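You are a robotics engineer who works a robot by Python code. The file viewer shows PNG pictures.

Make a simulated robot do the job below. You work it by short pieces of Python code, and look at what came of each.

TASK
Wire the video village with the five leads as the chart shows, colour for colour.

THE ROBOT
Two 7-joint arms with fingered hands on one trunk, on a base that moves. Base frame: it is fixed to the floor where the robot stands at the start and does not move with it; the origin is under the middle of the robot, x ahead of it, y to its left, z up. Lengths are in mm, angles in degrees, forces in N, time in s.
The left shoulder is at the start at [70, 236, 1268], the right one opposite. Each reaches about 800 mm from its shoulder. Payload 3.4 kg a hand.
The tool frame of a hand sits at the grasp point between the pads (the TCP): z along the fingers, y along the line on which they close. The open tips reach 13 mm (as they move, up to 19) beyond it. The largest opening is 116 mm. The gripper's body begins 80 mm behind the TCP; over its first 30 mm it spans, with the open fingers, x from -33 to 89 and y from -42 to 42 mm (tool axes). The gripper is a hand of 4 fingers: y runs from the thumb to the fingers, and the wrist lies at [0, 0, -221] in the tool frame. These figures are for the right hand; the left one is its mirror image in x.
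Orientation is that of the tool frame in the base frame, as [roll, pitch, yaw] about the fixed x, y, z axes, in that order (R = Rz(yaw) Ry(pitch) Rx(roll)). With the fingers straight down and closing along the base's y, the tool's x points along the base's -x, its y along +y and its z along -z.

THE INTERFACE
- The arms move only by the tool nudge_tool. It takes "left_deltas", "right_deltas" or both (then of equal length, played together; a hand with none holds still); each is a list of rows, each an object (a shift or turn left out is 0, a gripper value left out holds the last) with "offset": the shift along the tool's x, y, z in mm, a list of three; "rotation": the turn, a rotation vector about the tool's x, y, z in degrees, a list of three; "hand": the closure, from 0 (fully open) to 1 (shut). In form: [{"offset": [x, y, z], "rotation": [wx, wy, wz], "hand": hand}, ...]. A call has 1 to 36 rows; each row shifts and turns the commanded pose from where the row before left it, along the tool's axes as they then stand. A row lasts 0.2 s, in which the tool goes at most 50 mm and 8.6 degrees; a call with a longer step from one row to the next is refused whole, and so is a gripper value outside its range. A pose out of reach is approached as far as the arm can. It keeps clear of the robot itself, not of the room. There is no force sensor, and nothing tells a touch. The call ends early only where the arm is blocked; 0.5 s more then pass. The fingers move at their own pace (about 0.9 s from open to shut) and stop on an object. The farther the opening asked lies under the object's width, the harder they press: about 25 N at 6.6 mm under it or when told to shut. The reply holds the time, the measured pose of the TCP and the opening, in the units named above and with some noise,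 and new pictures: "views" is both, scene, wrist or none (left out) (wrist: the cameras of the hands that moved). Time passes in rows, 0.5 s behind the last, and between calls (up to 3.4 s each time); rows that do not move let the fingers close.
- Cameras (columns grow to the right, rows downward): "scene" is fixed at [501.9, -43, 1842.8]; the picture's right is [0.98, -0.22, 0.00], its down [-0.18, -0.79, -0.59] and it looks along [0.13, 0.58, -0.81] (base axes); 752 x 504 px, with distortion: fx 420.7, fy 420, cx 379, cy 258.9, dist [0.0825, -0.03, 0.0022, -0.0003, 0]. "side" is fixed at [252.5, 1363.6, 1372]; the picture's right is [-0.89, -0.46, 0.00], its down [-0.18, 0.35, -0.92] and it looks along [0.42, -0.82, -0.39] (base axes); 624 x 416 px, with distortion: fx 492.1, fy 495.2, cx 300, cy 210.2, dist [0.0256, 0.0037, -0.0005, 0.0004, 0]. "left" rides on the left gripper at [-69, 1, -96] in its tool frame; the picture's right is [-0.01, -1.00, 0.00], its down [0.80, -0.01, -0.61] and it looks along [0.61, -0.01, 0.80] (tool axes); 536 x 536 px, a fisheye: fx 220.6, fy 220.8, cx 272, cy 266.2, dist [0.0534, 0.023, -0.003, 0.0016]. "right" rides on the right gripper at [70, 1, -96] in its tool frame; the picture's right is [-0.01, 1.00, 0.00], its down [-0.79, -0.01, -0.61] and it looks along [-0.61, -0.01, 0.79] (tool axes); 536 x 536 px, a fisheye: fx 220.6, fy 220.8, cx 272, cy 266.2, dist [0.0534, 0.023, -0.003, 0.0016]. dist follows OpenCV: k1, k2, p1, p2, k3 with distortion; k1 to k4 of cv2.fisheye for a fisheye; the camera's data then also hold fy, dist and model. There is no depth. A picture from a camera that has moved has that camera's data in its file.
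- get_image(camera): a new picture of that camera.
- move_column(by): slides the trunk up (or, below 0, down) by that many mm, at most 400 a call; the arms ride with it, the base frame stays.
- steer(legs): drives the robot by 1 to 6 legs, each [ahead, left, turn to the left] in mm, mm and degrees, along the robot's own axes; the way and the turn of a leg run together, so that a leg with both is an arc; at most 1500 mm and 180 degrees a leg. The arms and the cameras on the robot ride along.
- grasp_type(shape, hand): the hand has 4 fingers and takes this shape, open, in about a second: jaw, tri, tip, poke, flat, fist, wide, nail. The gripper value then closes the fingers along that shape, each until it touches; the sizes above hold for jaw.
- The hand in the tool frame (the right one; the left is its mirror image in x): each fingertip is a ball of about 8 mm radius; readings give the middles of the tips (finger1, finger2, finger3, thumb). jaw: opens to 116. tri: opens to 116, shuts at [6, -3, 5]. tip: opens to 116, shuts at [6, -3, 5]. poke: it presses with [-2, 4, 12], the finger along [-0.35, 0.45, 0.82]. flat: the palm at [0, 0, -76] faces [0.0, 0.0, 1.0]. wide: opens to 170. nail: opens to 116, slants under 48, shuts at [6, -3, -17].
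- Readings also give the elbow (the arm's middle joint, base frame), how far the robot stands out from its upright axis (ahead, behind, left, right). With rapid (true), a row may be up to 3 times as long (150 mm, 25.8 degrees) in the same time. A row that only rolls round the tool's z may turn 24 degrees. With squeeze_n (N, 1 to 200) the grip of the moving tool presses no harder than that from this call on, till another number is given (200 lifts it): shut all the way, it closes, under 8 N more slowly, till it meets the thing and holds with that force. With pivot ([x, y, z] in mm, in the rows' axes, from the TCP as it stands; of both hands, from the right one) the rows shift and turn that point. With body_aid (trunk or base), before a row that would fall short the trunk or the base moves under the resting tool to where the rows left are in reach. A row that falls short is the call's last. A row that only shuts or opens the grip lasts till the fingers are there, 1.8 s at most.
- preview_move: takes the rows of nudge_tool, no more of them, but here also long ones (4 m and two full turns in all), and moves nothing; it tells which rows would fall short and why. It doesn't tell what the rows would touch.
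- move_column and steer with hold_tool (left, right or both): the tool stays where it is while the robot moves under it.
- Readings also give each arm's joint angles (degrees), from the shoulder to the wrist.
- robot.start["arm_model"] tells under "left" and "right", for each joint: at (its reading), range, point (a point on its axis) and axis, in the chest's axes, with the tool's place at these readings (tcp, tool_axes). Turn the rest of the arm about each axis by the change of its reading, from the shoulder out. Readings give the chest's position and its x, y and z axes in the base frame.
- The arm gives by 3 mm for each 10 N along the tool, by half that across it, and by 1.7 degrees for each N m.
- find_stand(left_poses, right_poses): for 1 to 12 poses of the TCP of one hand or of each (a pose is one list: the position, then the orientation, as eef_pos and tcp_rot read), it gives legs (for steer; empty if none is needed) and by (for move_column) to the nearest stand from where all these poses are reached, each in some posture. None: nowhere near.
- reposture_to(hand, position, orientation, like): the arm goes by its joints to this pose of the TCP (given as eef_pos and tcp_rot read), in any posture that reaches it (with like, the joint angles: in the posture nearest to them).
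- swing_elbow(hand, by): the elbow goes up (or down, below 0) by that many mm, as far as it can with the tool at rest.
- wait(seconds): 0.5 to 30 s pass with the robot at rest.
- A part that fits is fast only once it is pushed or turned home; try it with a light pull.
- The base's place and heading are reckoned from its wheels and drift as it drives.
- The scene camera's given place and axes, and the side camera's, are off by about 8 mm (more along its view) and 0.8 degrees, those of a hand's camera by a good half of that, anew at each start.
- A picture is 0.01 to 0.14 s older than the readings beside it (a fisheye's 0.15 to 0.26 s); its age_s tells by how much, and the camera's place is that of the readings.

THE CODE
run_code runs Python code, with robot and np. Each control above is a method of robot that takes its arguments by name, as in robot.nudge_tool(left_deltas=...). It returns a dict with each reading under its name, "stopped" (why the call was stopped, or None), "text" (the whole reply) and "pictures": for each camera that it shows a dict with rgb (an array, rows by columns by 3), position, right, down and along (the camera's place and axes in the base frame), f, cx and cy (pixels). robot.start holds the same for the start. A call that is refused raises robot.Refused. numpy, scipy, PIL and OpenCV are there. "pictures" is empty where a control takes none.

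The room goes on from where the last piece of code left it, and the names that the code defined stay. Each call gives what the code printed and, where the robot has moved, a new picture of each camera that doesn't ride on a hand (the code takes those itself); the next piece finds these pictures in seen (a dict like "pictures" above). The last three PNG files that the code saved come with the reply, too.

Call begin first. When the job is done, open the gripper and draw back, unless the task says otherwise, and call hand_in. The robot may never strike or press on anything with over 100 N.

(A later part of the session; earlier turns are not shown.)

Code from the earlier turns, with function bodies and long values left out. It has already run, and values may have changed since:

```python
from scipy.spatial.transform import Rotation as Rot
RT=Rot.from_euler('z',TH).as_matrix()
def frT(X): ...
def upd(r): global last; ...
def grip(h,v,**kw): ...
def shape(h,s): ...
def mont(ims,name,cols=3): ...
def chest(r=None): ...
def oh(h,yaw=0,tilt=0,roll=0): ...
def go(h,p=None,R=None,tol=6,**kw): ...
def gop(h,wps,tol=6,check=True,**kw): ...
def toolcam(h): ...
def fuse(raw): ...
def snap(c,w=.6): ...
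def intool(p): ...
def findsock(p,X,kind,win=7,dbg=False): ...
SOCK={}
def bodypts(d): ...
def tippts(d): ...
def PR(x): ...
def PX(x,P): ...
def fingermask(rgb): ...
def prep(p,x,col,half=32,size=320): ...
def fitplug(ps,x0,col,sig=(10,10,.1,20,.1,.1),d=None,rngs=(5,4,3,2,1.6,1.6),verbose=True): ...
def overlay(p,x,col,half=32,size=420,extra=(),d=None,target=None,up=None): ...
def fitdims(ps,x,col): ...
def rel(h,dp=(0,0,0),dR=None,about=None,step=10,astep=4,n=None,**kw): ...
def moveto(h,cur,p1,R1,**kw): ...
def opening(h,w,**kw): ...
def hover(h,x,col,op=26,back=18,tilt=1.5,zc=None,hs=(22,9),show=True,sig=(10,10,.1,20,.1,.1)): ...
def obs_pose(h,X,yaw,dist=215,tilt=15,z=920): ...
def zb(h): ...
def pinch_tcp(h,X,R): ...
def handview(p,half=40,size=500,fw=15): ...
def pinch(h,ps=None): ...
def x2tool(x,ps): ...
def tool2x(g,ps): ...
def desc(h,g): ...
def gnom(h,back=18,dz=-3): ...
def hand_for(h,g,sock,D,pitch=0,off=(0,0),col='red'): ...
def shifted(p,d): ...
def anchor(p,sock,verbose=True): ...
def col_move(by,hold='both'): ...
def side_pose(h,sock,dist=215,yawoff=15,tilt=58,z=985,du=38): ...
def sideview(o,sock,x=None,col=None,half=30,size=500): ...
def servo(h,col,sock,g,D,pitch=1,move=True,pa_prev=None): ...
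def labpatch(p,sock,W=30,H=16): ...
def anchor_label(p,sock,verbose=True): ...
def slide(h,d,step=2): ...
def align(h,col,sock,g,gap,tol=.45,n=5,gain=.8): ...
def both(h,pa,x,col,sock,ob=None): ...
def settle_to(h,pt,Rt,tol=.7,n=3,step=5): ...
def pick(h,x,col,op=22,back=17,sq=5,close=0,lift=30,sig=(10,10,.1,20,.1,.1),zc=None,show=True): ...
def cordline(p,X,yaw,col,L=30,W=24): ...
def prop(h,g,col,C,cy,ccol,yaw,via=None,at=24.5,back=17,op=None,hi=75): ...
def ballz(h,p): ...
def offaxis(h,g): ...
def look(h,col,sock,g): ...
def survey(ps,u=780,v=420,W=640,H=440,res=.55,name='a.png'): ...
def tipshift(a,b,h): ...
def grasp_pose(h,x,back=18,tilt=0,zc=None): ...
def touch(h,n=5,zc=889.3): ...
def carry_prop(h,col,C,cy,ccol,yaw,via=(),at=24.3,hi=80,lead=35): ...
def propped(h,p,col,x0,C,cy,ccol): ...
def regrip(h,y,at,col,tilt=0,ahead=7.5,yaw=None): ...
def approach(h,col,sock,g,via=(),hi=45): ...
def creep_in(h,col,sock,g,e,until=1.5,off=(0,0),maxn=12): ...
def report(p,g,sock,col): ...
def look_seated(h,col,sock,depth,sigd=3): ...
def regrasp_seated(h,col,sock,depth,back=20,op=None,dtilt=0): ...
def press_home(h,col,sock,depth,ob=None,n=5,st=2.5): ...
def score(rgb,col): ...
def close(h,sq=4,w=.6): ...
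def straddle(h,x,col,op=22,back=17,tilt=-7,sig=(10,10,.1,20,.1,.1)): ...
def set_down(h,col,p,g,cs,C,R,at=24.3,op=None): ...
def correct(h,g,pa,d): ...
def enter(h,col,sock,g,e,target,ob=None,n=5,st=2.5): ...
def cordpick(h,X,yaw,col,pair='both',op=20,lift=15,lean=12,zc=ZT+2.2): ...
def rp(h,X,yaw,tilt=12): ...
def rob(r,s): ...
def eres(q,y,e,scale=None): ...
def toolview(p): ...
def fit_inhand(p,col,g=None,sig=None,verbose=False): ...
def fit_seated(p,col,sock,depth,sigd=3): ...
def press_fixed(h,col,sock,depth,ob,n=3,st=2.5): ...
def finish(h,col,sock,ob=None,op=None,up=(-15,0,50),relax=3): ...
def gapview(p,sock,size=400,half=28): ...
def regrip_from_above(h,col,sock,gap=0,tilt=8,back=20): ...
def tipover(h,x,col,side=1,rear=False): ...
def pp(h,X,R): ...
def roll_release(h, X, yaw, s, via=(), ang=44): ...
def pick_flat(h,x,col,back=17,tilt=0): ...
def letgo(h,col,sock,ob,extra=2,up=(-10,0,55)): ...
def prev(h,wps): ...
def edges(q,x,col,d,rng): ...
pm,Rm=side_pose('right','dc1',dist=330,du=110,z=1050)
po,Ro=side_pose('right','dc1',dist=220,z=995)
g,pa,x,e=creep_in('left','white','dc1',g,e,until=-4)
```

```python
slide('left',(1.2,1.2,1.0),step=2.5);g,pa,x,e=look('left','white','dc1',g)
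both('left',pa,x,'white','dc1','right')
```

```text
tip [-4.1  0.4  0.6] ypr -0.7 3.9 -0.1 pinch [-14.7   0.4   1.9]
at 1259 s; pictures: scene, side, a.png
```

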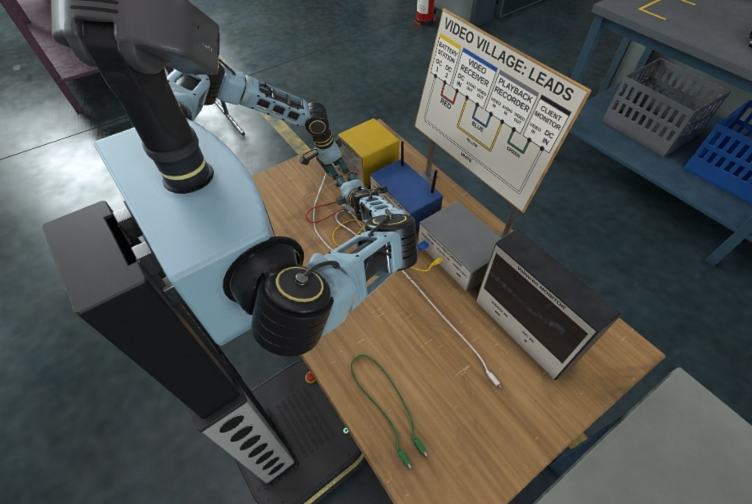

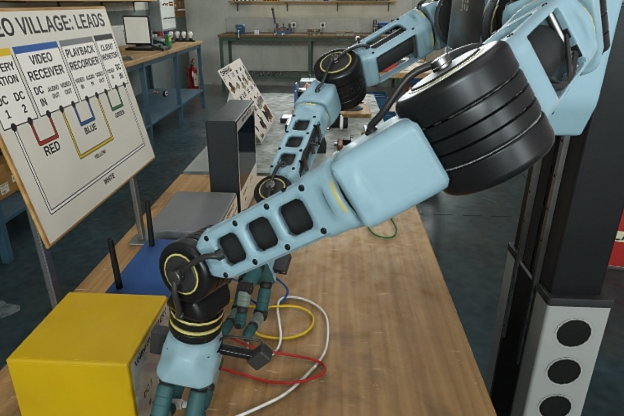

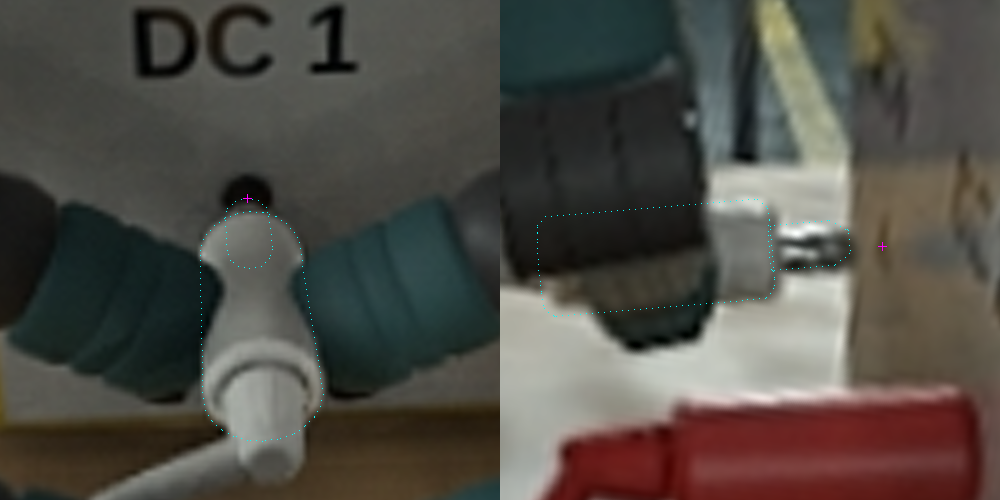

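```python
e2=e.copy();e2[1:]=0
g,pa,x,e,im2=enter('left','white','dc1',g,e2,4.5,'right',n=5)
mont(im2[-5:]+[overlay(pa,x,'white',30,400,extra=[SOCK['dc1']],target=PX(x,(0,0,0)))],'a.png',3)
```

```text
tip [-0.6  1.1  0.2] ypr -0.8 4.2 -0.1 pinch [-14.7   0.3   1.9]
  tip [-0.4  0.2  2.4] ypr -1.4 6.7 0.1 pinch [-14.2   0.3   2. ]
  tip [1.4 0.1 2.2] ypr -0.8 9.7 -0.1 pinch [-13.9   0.4   1.9]
  tip [2.2 0.1 2.4] ypr -1.0 11.5 0.0 pinch [-13.7   0.5   1.9]
  tip [2.2 0.2 2.9] ypr -0.9 14.3 -0.0 pinch [-13.4   0.4   1.9]
at 1265 s; pictures: scene, side, a.png
```

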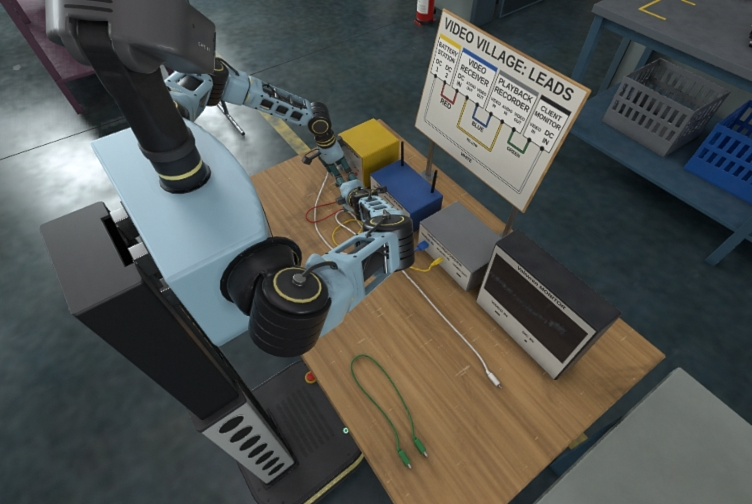

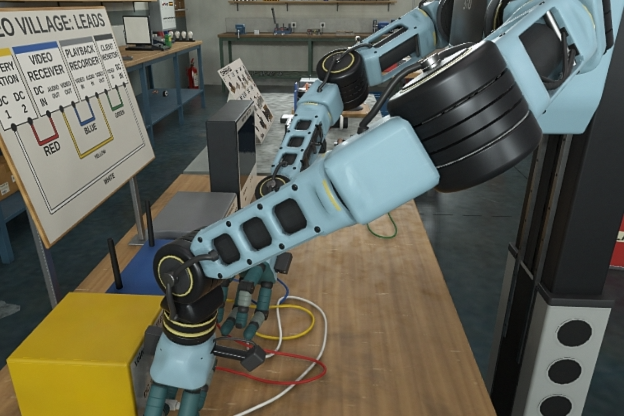

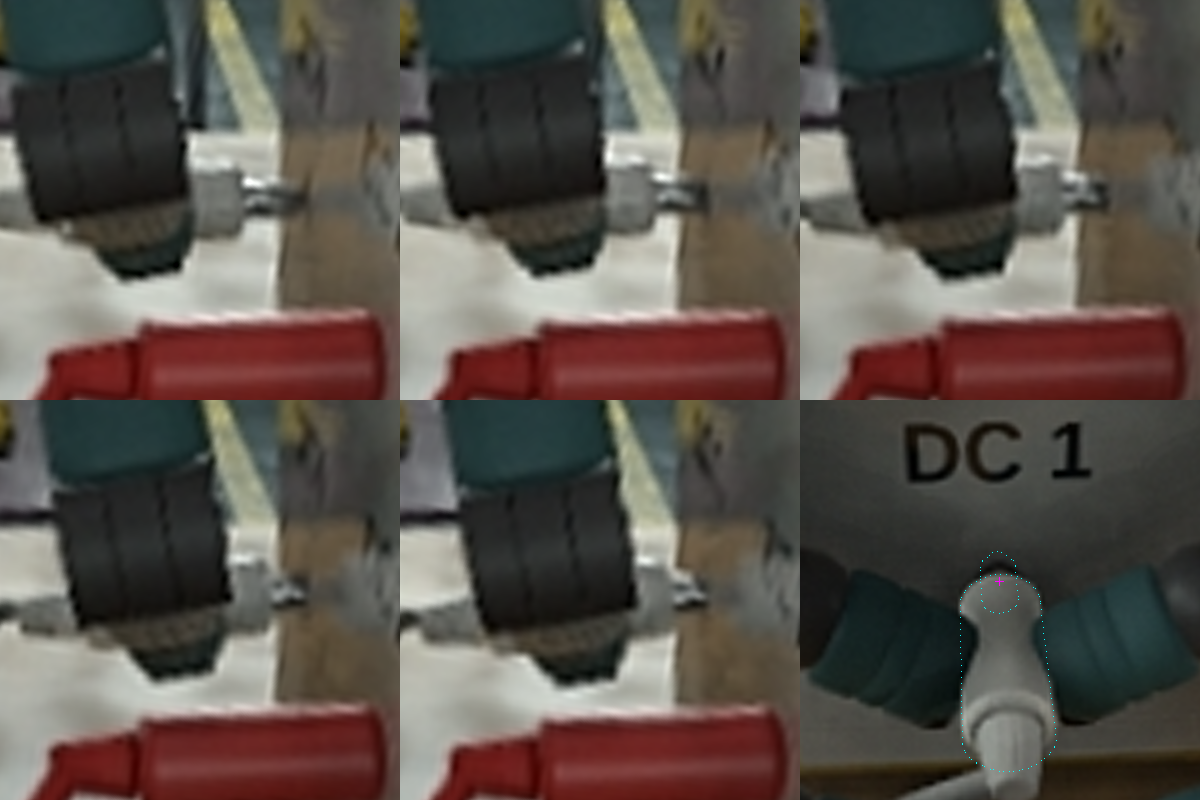

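```python
slide('left',(0,0,1.5),step=2.5);a=sideview(snap('right',.5),'dc1',size=500)
slide('left',(2,0,0),step=2.5);b=sideview(snap('right',.5),'dc1',size=500)
pa,y,o,ax=look_seated('left','white','dc1',5)
mont([a,b,overlay(pa,y,'white',30,500,extra=[SOCK['dc1']])],'a.png',3)
```

```text
seated: gap 2.8 side -0.0/-0.1 yaw -1.1 pitch 2.3 n 24 rms 0.12;  pinch from face -13.8, from socket axis [-16.6   0.8   0.3]
at 1267 s; pictures: scene, side, a.png
```

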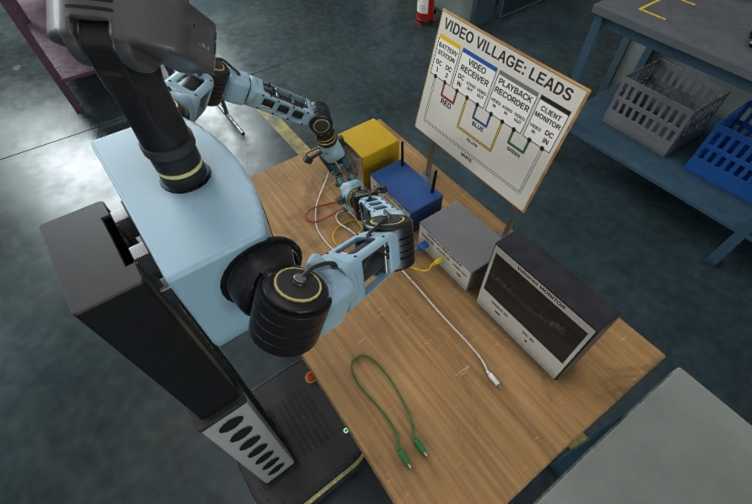

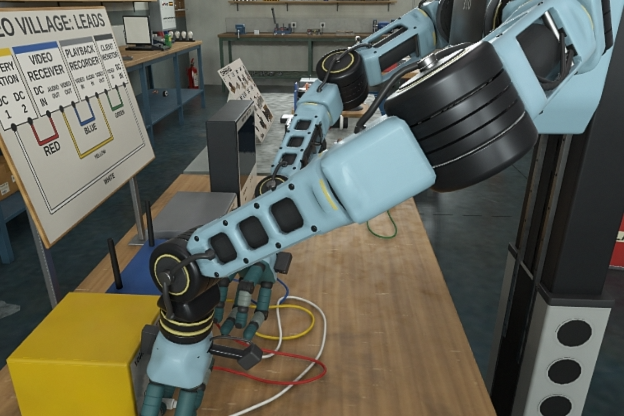

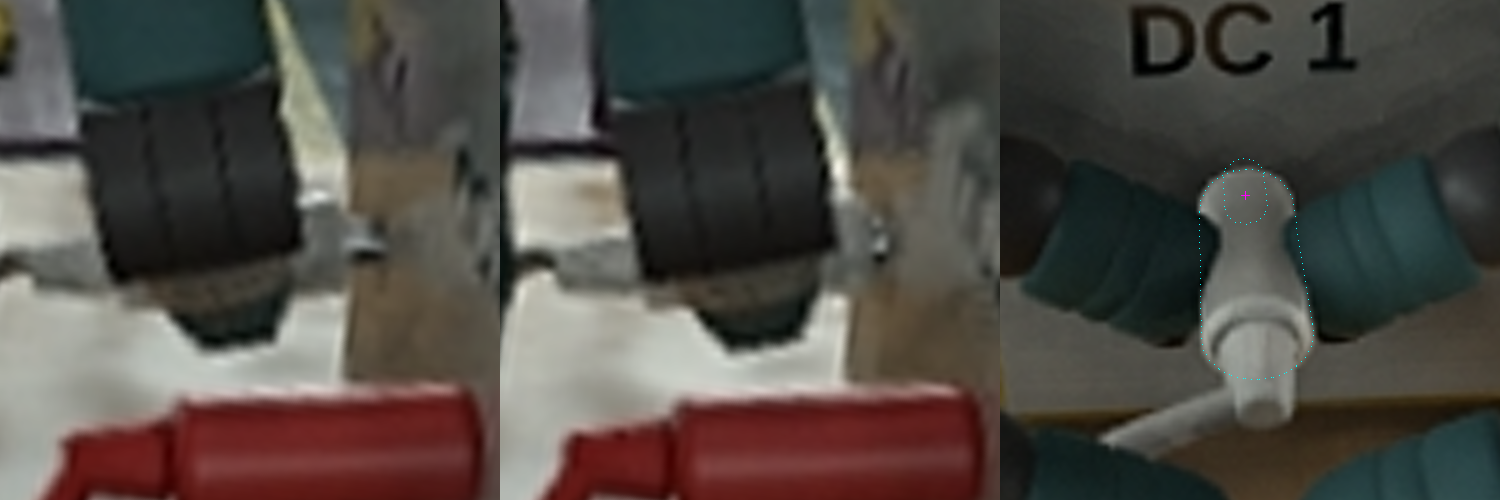

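```python
slide('left',(-1,0,0))
pa,y=regrasp_seated('left','white','dc1',6.7,back=18.5)
mont([sideview(snap('right',0),'dc1',size=500),overlay(pa,y,'white',30,500,extra=[SOCK['dc1']])],'a.png',3)
```

```text
seated: gap 1.2 side -0.3/-0.2 yaw -3.3 pitch -1.1 n 32 rms 0.11;  pinch from face -13.6, from socket axis [-14.8   1.1   0.2]
  seated: gap 1.8 side -0.2/-0.1 yaw -3.4 pitch 0.2 n 56 rms 0.21;  pinch from face -18.3, from socket axis [-20.1   0.3  -0.8]
  seated: gap 1.7 side -0.3/-0.1 yaw -2.8 pitch -2.0 n 53 rms 0.28;  pinch from face -19.3, from socket axis [-20.9   0.2   0.1]
at 1272 s; pictures: scene, side, a.png
```

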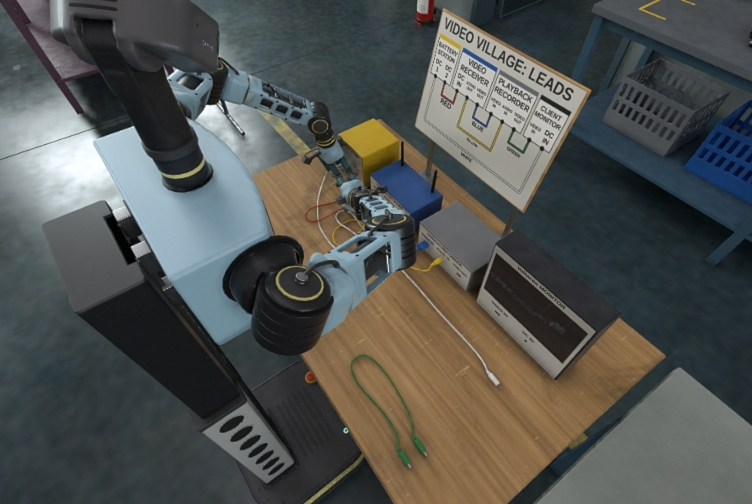

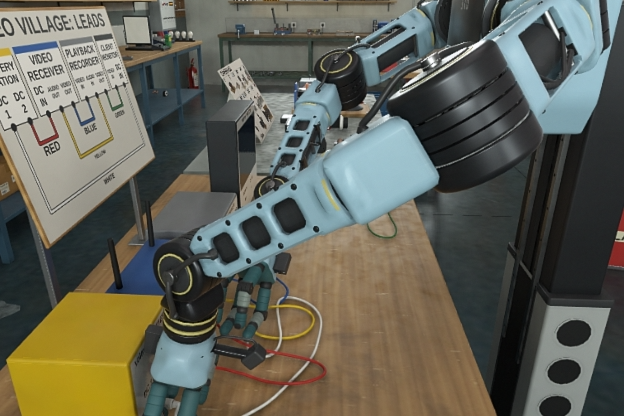

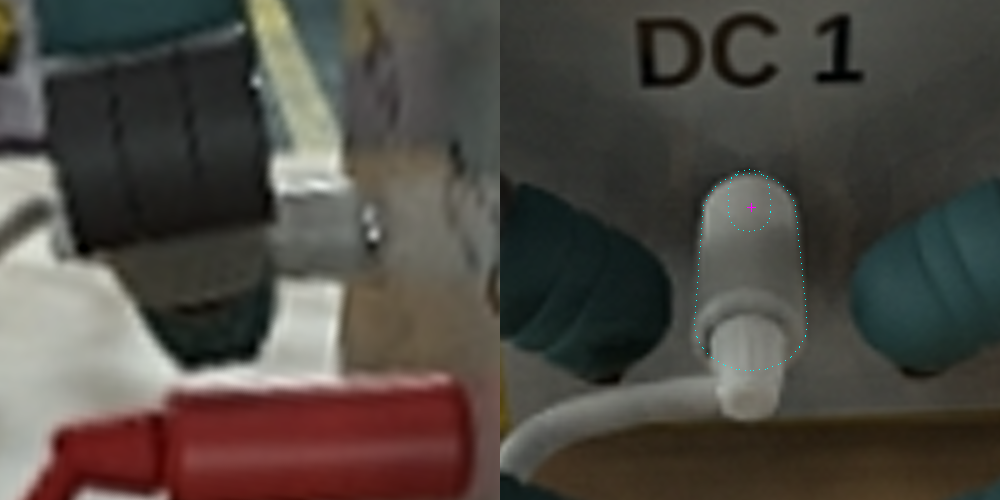

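```python
slide('left',(0,0,.6))
grip('left',1,squeeze_n=30)
press_fixed('left','white','dc1',8,'right',3,st=2.5)
```

```text
seated: gap -0.2 side -0.2/-0.0 yaw 0.0 pitch -0.8 n 18 rms 0.25;  pinch from face -20.6, from socket axis [-20.5   0.1   0.3]
  seated: gap -0.1 side -0.2/-0.0 yaw -0.5 pitch -1.9 n 24 rms 0.29;  pinch from face -19.8, from socket axis [-19.6   0.2   0.2]
  seated: gap -0.1 side -0.2/-0.1 yaw -1.0 pitch -2.1 n 30 rms 0.26;  pinch from face -18.9, from socket axis [-18.8   0.1  -0.2]
at 1277 s; pictures: scene, side, b.png
```

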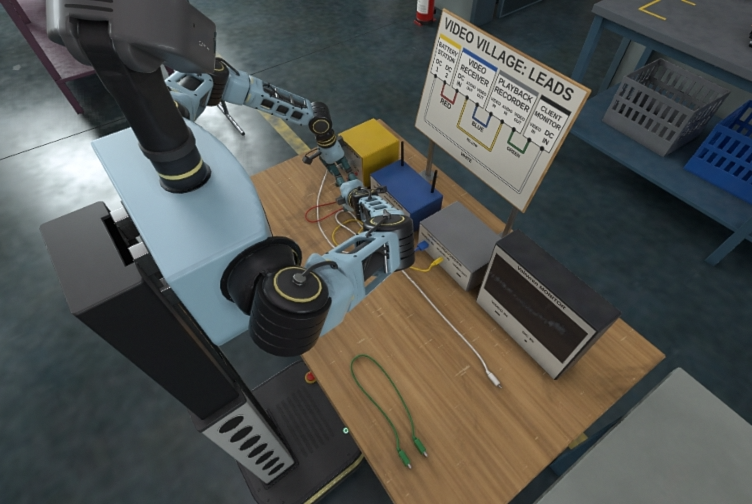

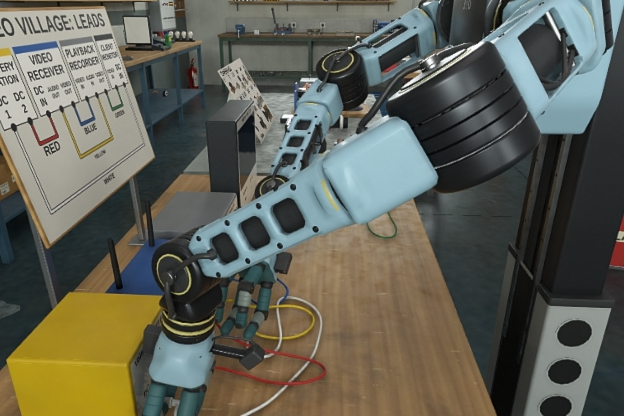

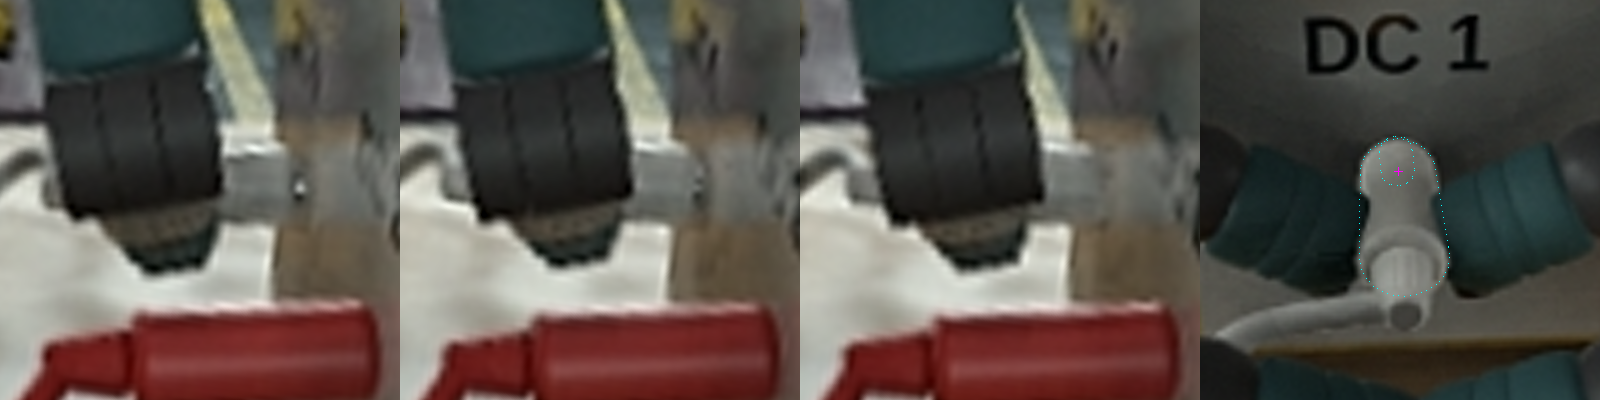

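```python
letgo('left','white','dc1','right',extra=2.5,up=(-5,0,55))
```

```text
at 1284 s; pictures: scene, side, a.png
```

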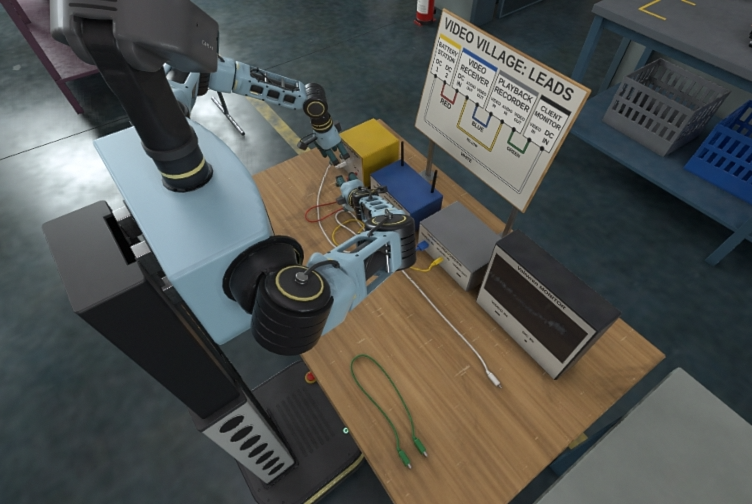

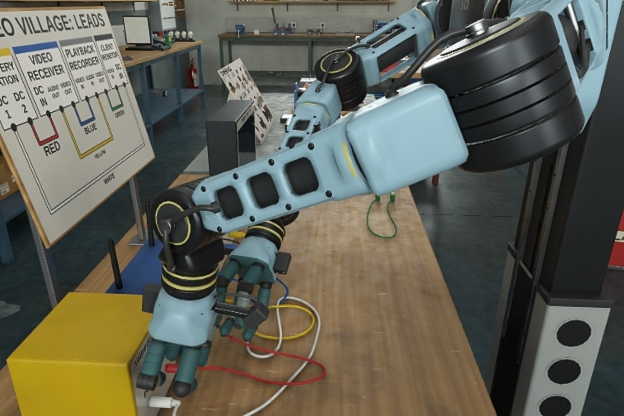

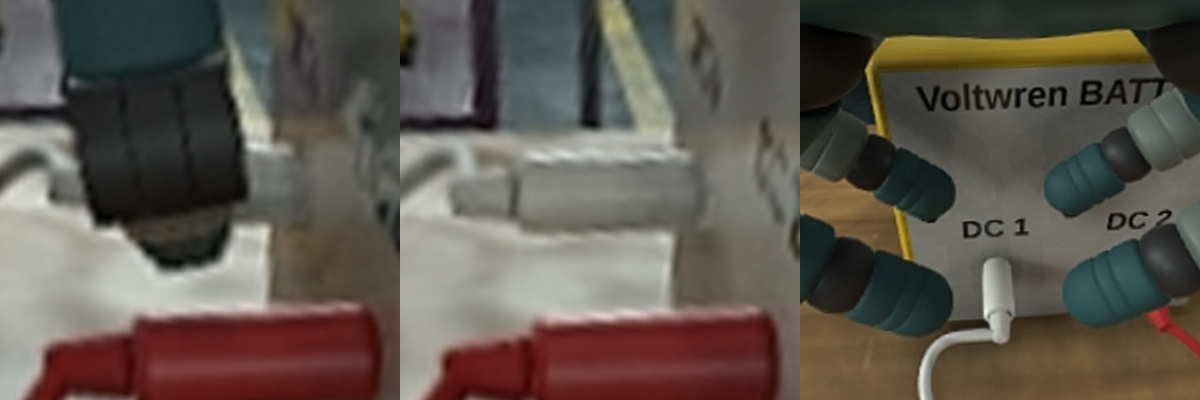

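```python
gop('right',[(pm,Rm),([820,200,1040],oh('right',20)),([780,0,1020],oh('right',0))],quiet=True)
opening('right',116)
gop('left',[([860,660,1030],oh('left',0)),([780,500,1030],oh('left',0))],quiet=True)
shape('left','jaw');opening('left',116)
pl=snap('left');pr=snap('right',0)
survey([pl,pr],800,280,1000,440,.7)
```

```text
at 1298 s; pictures: scene, side, a.png
```

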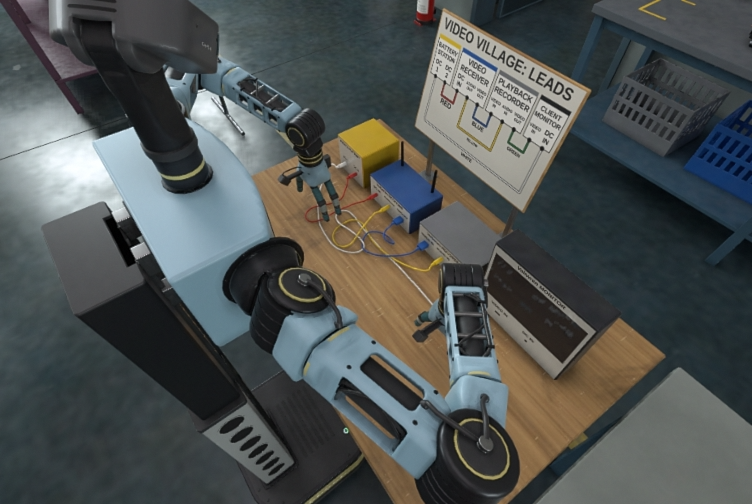

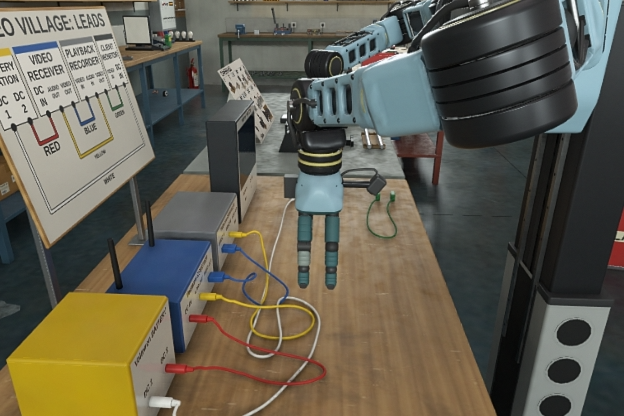

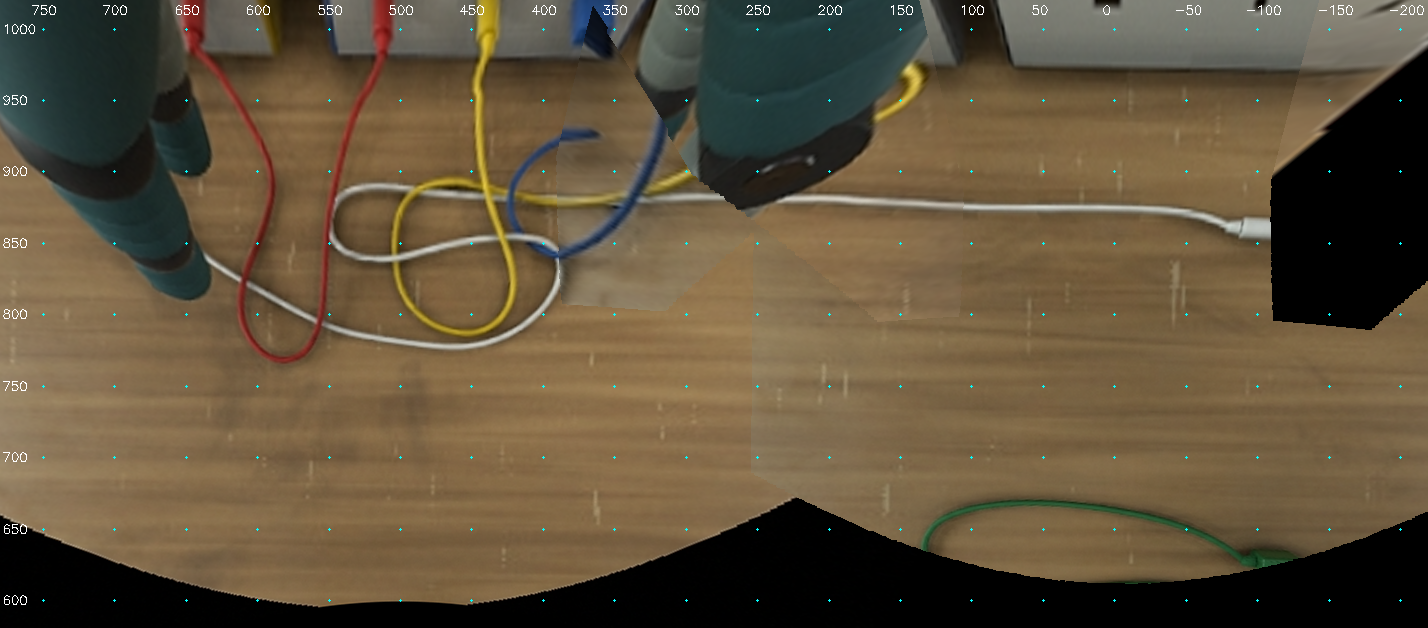

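```python
def frP(p,R): return [float(v) for v in np.r_[frT(p),Rot.from_matrix(RT@R).as_euler('xyz',degrees=True)]]
Rr=oh('right',0,11)
prev('right',[([880,-84,950],Rr),([940,-84,900],Rr)])
prev('right',[([860,-95,950],oh('right',-50)),([860,-95,872],oh('right',-90,-7))])
for dist in (215,260):
    pm,Rm=side_pose('left','mdc',dist=dist+110,du=110,z=1050);po,Ro=side_pose('left','mdc',dist=dist,z=990)
    print(dist,po);prev('left',[(pm,Rm),(po,Ro)])
print(chest()[0])
```

```text
3 every row is in reach
right fingertips at the last pose, as now bent (base frame): [[852.0, 346.0, 892.0], [886.0, 361.0, 899.0], [938.0, 240.0, 899.0], [905.0, 226.0, 892.0]]
4 every row is in reach
right fingertips at the last pose, as now bent (base frame): [[878.0, 295.0, 870.0], [893.0, 260.0, 865.0], [771.0, 208.0, 865.0], [757.0, 242.0, 870.0]]
215 [887.2   36.03 935.07]
9 every row is in reach
left fingertips at the last pose, as now bent (base frame): [[799.0, 419.0, 876.0], [769.0, 395.0, 875.0], [813.0, 339.0, 987.0], [843.0, 363.0, 987.0]]
260 [887.2   81.03 935.07]
9 every row is in reach
left fingertips at the last pose, as now bent (base frame): [[781.0, 460.0, 876.0], [751.0, 437.0, 876.0], [795.0, 381.0, 988.0], [825.0, 405.0, 988.0]]
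[ 442.42  295.07 1349.7 ]
at 1298 s; pictures: scene, side
```

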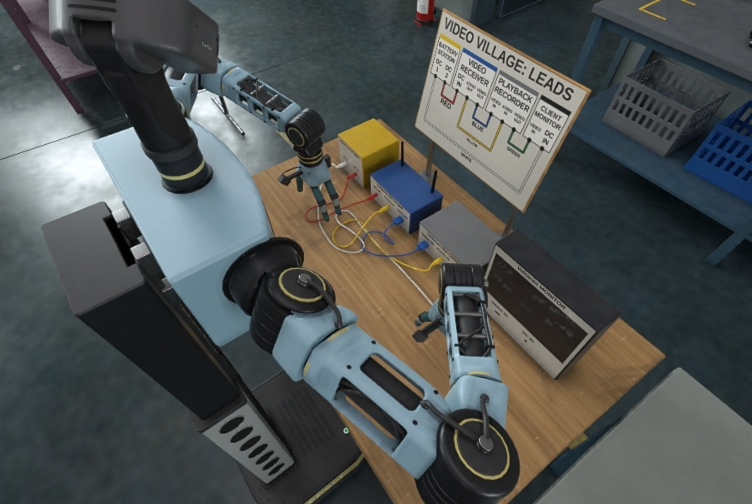

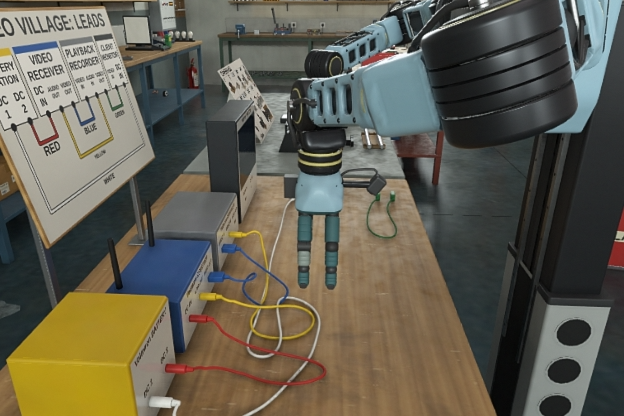

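```python
gop('left',[([790,560,1040],oh('left',0))],quiet=True)
gop('right',[([700,-70,990],oh('right',-45)),([630,-100,960],oh('right',-88))],quiet=True)
opening('right',70)
pr=snap('right')
xa=fitplug([pr],[626,-125,890.3,-90,0,90],'green',sig=(10,10,.1,20,.1,.1),rngs=(6,5,4,3,2,1.6))
xb=fitplug([pr],[586,-124,890.3,-90,0,90],'green',sig=(10,10,.1,20,.1,.1),rngs=(6,5,4,3,2,1.6))
mont([overlay(pr,xa,'green',45,500),overlay(pr,xb,'green',45,500)],'a.png')
```

```text
right at [ 625.86 -100.15  961.8 ] err [-4.14 -0.15  1.8 ] ang 0.2 open 116.0 J [  55.  114. -106.  139.   58.  -49.   32.] elb [ 436. -203. 1398.]
green fit [ 627.49 -122.33  890.3   -93.01    0.     89.82] n [76] rms 0.23 mean -0.06
green fit [ 587.48 -120.37  890.28  -93.19   -0.     89.99] n [56] rms 0.24 mean 0.08
at 1304 s; pictures: scene, side, a.png
```

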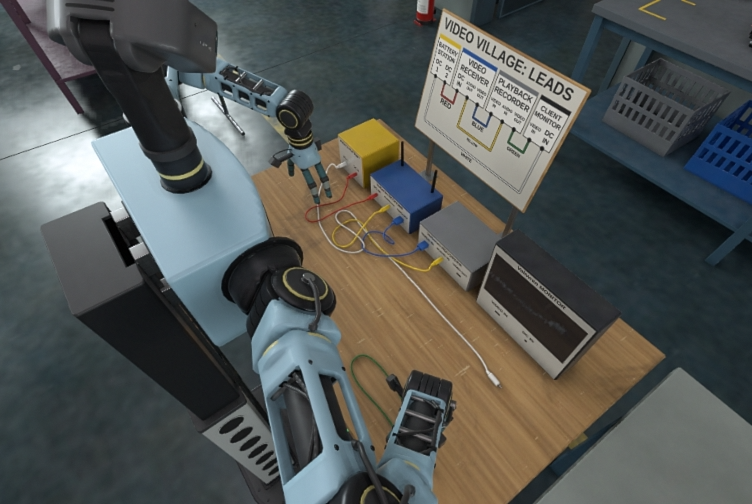

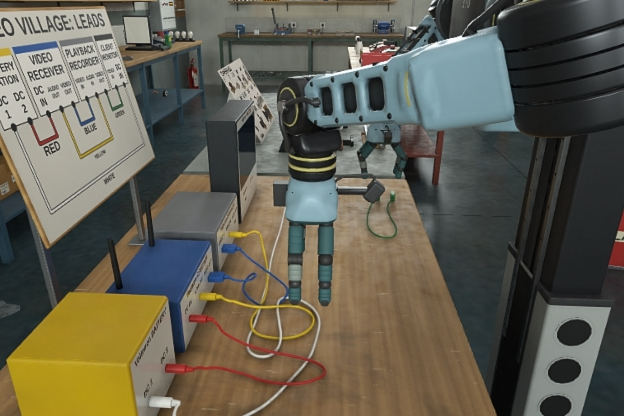

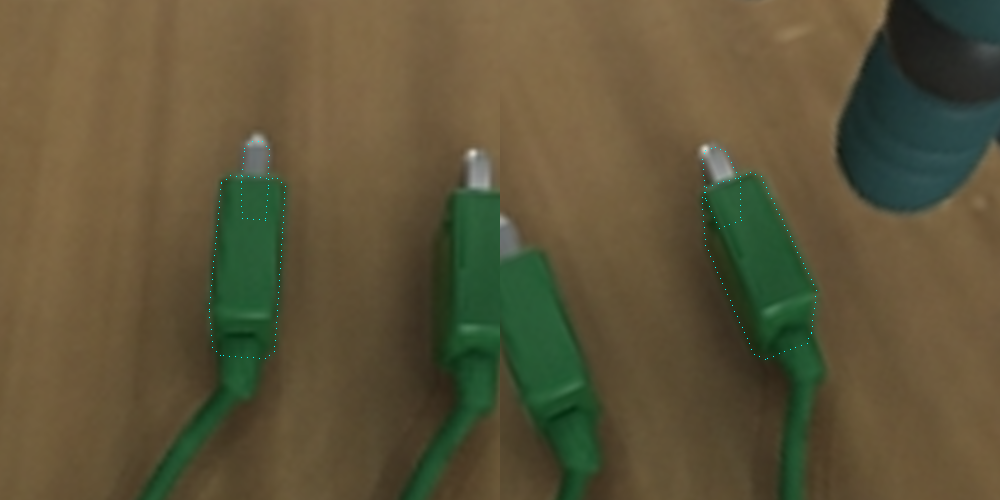

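```python
xa,p=straddle('right',xa,'green',op=21,back=14,tilt=-7)
```

```text
green fit [ 627.67 -122.61  890.32  -92.05    0.     89.83] n [78] rms 0.18 mean -0.05
  to grasp [ -1.13  -0.65 -21.54] ypr [-92.96  -7.04  -0.15]
green fit [ 629.4  -121.95  890.33  -92.41   -0.     89.82] n [63] rms 0.30 mean -0.12
  to grasp [-0.1   0.29 -5.43] ypr [-92.42  -7.05  -0.15]
  touch [891.4 889.8]
green fit [ 629.5  -122.28  890.93  -91.65   -0.02   89.82] n [78] rms 0.37 mean -0.28
  pinch in plug frame [-14.57  -1.54   1.48]
at 1311 s; pictures: scene, side, b.png
```

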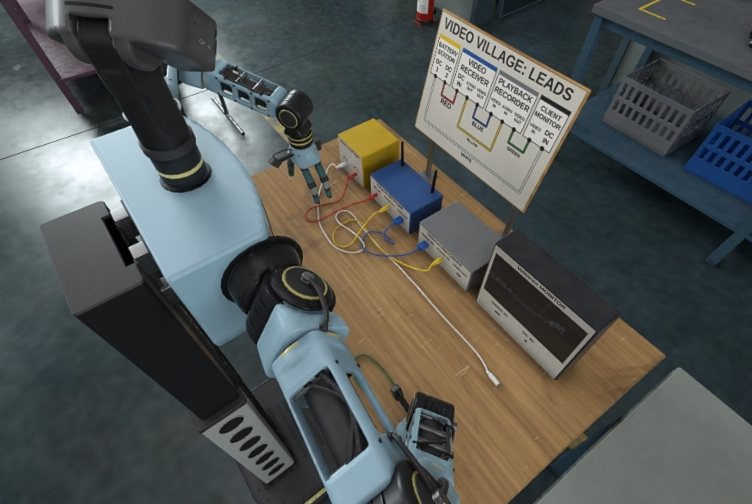

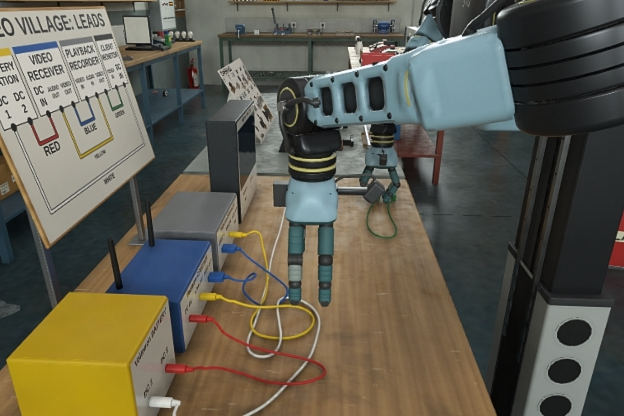

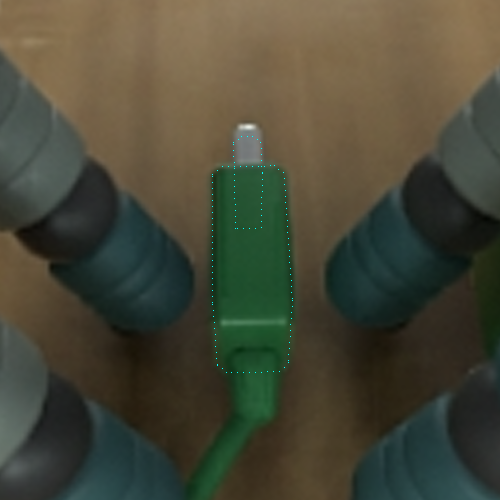

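```python
rel('right',(0,0,1.5));opening('right',2,squeeze_n=10);upd(robot.wait(seconds=.6))
rel('right',(0,0,30),step=8);p=snap('right');a=handview(p,45,450)
gop('right',[([680,-90,955],oh('right',-70,-5)),([745,20,965],oh('right',-25,-4)),([760,100,955],oh('right',0,-4))],step=18,astep=6)
p=snap('right');mont([a,handview(p,45,450)],'a.png')
```

```text
right at [760.42  99.59 955.9 ] err [ 0.42 -0.41  0.9 ] ang 0.5 open 0.1 J [ 63.  60. -97. 125.  65. -75. -21.] elb [ 655. -166. 1274.]
at 1320 s; pictures: scene, side, a.png
```

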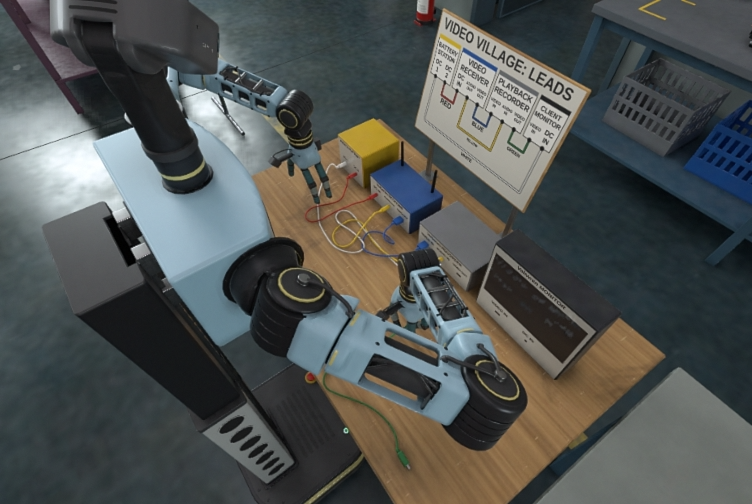

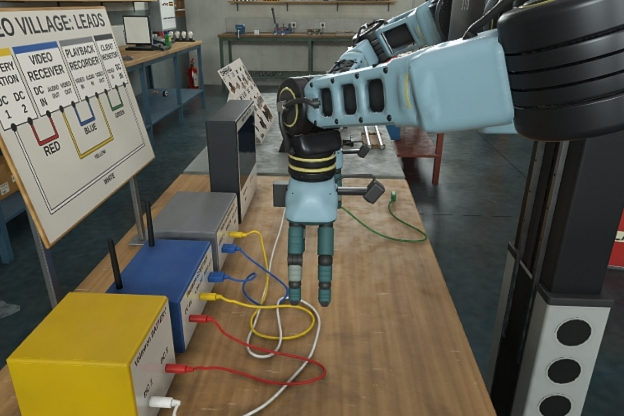

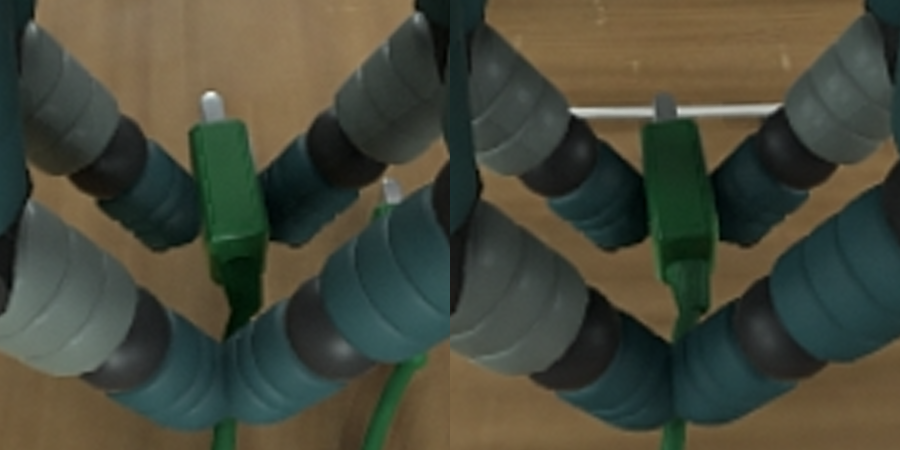

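```python
p3=roll_release('right',(810,110),0,-1,via=[([795,110,935],oh('right',0,-4))])
```

```text
right at [792.59 105.6  913.5 ] err [ 1.21 -0.15  1.61] ang 0.3 open 0.1 J [ 45.  67. -87.  99. 120. -43. -92.] elb [ 602. -183. 1257.]
at 1332 s; pictures: scene, side, a.png
```

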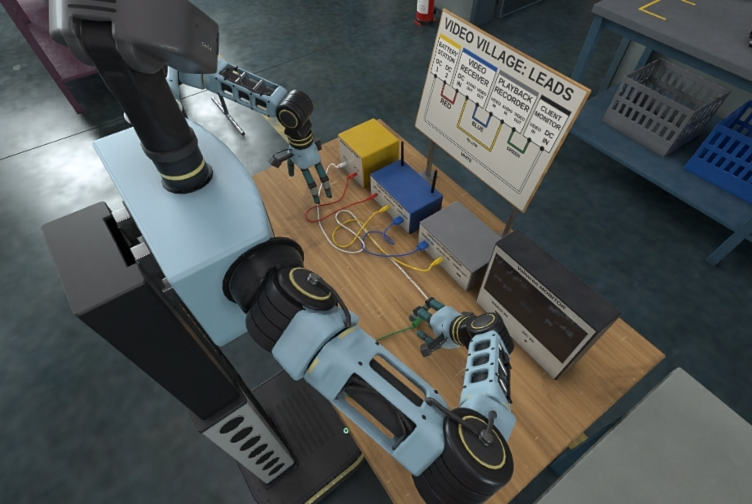

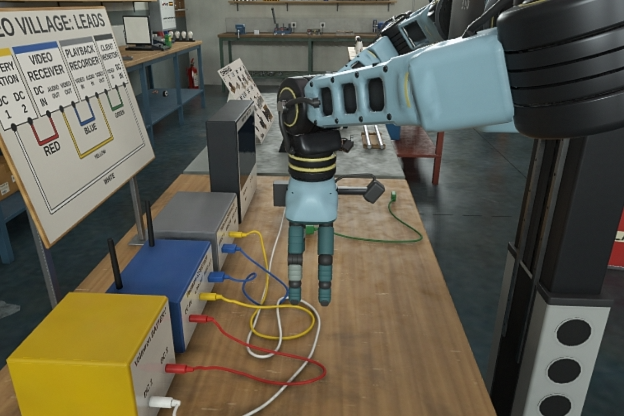

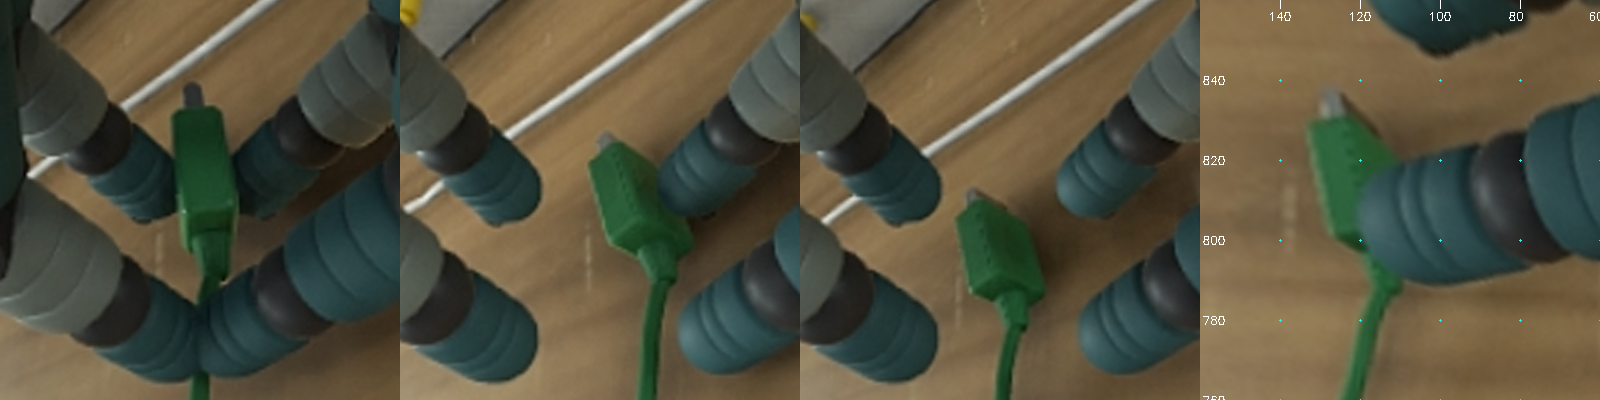

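```python
gop('right',[([790,105,965],oh('right',5,-4))],quiet=True)
opening('right',50);pr=snap('right')
xa=fitplug([pr],[823,117,890.3,12,0,90],'green',sig=(10,10,.1,20,.1,.1),rngs=(6,5,4,3,2,1.6))
mont([overlay(pr,xa,'green',45,500)],'a.png')
R=oh('right',0,-4,-44)
prev('right',[pp('right',[810,110,930],R),pp('right',[810,110,900],R)])
```

```text
green fit [823.59 117.56 890.26  10.39   0.01  90.01] n [75] rms 0.50 mean 0.30
3 every row is in reach
right fingertips at the last pose, as now bent (base frame): [[656.0, 429.0, 878.0], [692.0, 442.0, 876.0], [710.0, 398.0, 922.0], [675.0, 385.0, 924.0]]
at 1336 s; pictures: scene, side, a.png
```

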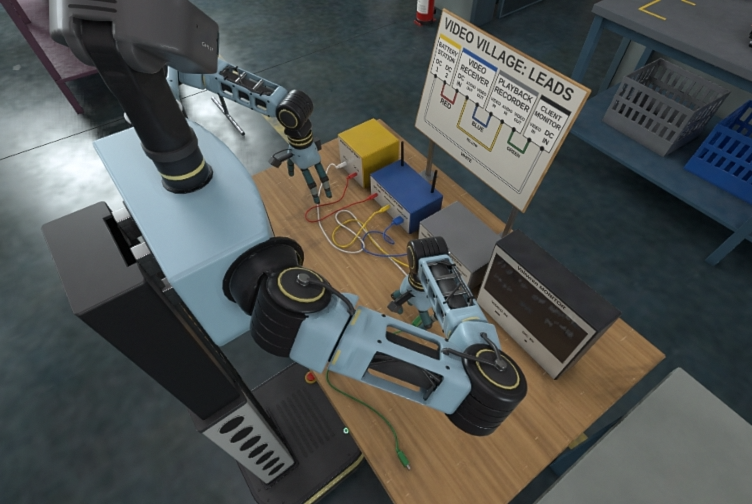

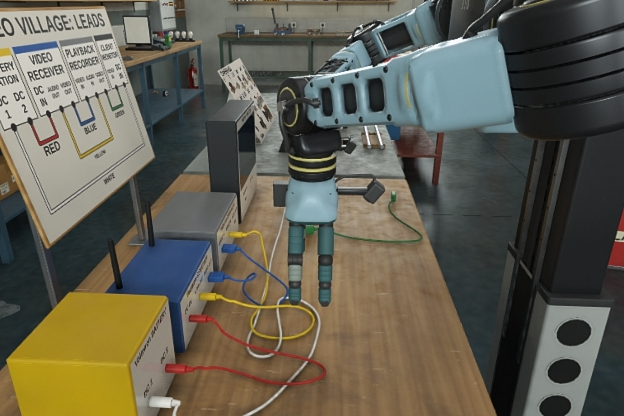

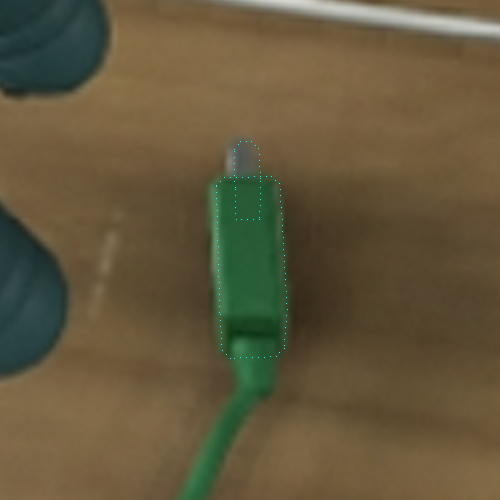

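```python
xa,p=straddle('right',xa,'green',op=24,back=14,tilt=-7)
rel('right',(0,0,1.5));opening('right',2,squeeze_n=10);upd(robot.wait(seconds=.6))
rel('right',(0,0,30),step=8)
p3=roll_release('right',(808,110),5,+1,ang=48)
```

```text
right at [792.77 111.08 917.6 ] err [ 0.92 -0.66 -2.78] ang 0.1 open 24.9 J [ 60.  50. -95. 110.  67. -75. -36.] elb [ 677. -134. 1249.]
green fit [823.89 118.01 890.2   11.32   0.02  89.98] n [78] rms 0.53 mean 0.31
  to grasp [ -0.12  -0.52 -19.61] ypr [10.14 -7.17  0.02]
green fit [822.21 117.8  890.14  11.98   0.03  89.92] n [78] rms 0.46 mean 0.21
  to grasp [-0.15 -0.19 -6.55] ypr [11.2  -7.23  0.01]
  touch [891.7 889.  889.4]
green fit [823.74 118.24 890.13  12.31   0.04  89.96] n [60] rms 0.37 mean 0.08
  pinch in plug frame [-13.96  -0.72   0.29]
right at [787.12 111.87 912.9 ] err [-1.94 -1.04  0.76] ang 0.4 open 0.1 J [  67.   12. -119.   89.   64. -106.   -4.] elb [ 754.   24. 1231.]
at 1360 s; pictures: scene, side, b.png, a.png
```

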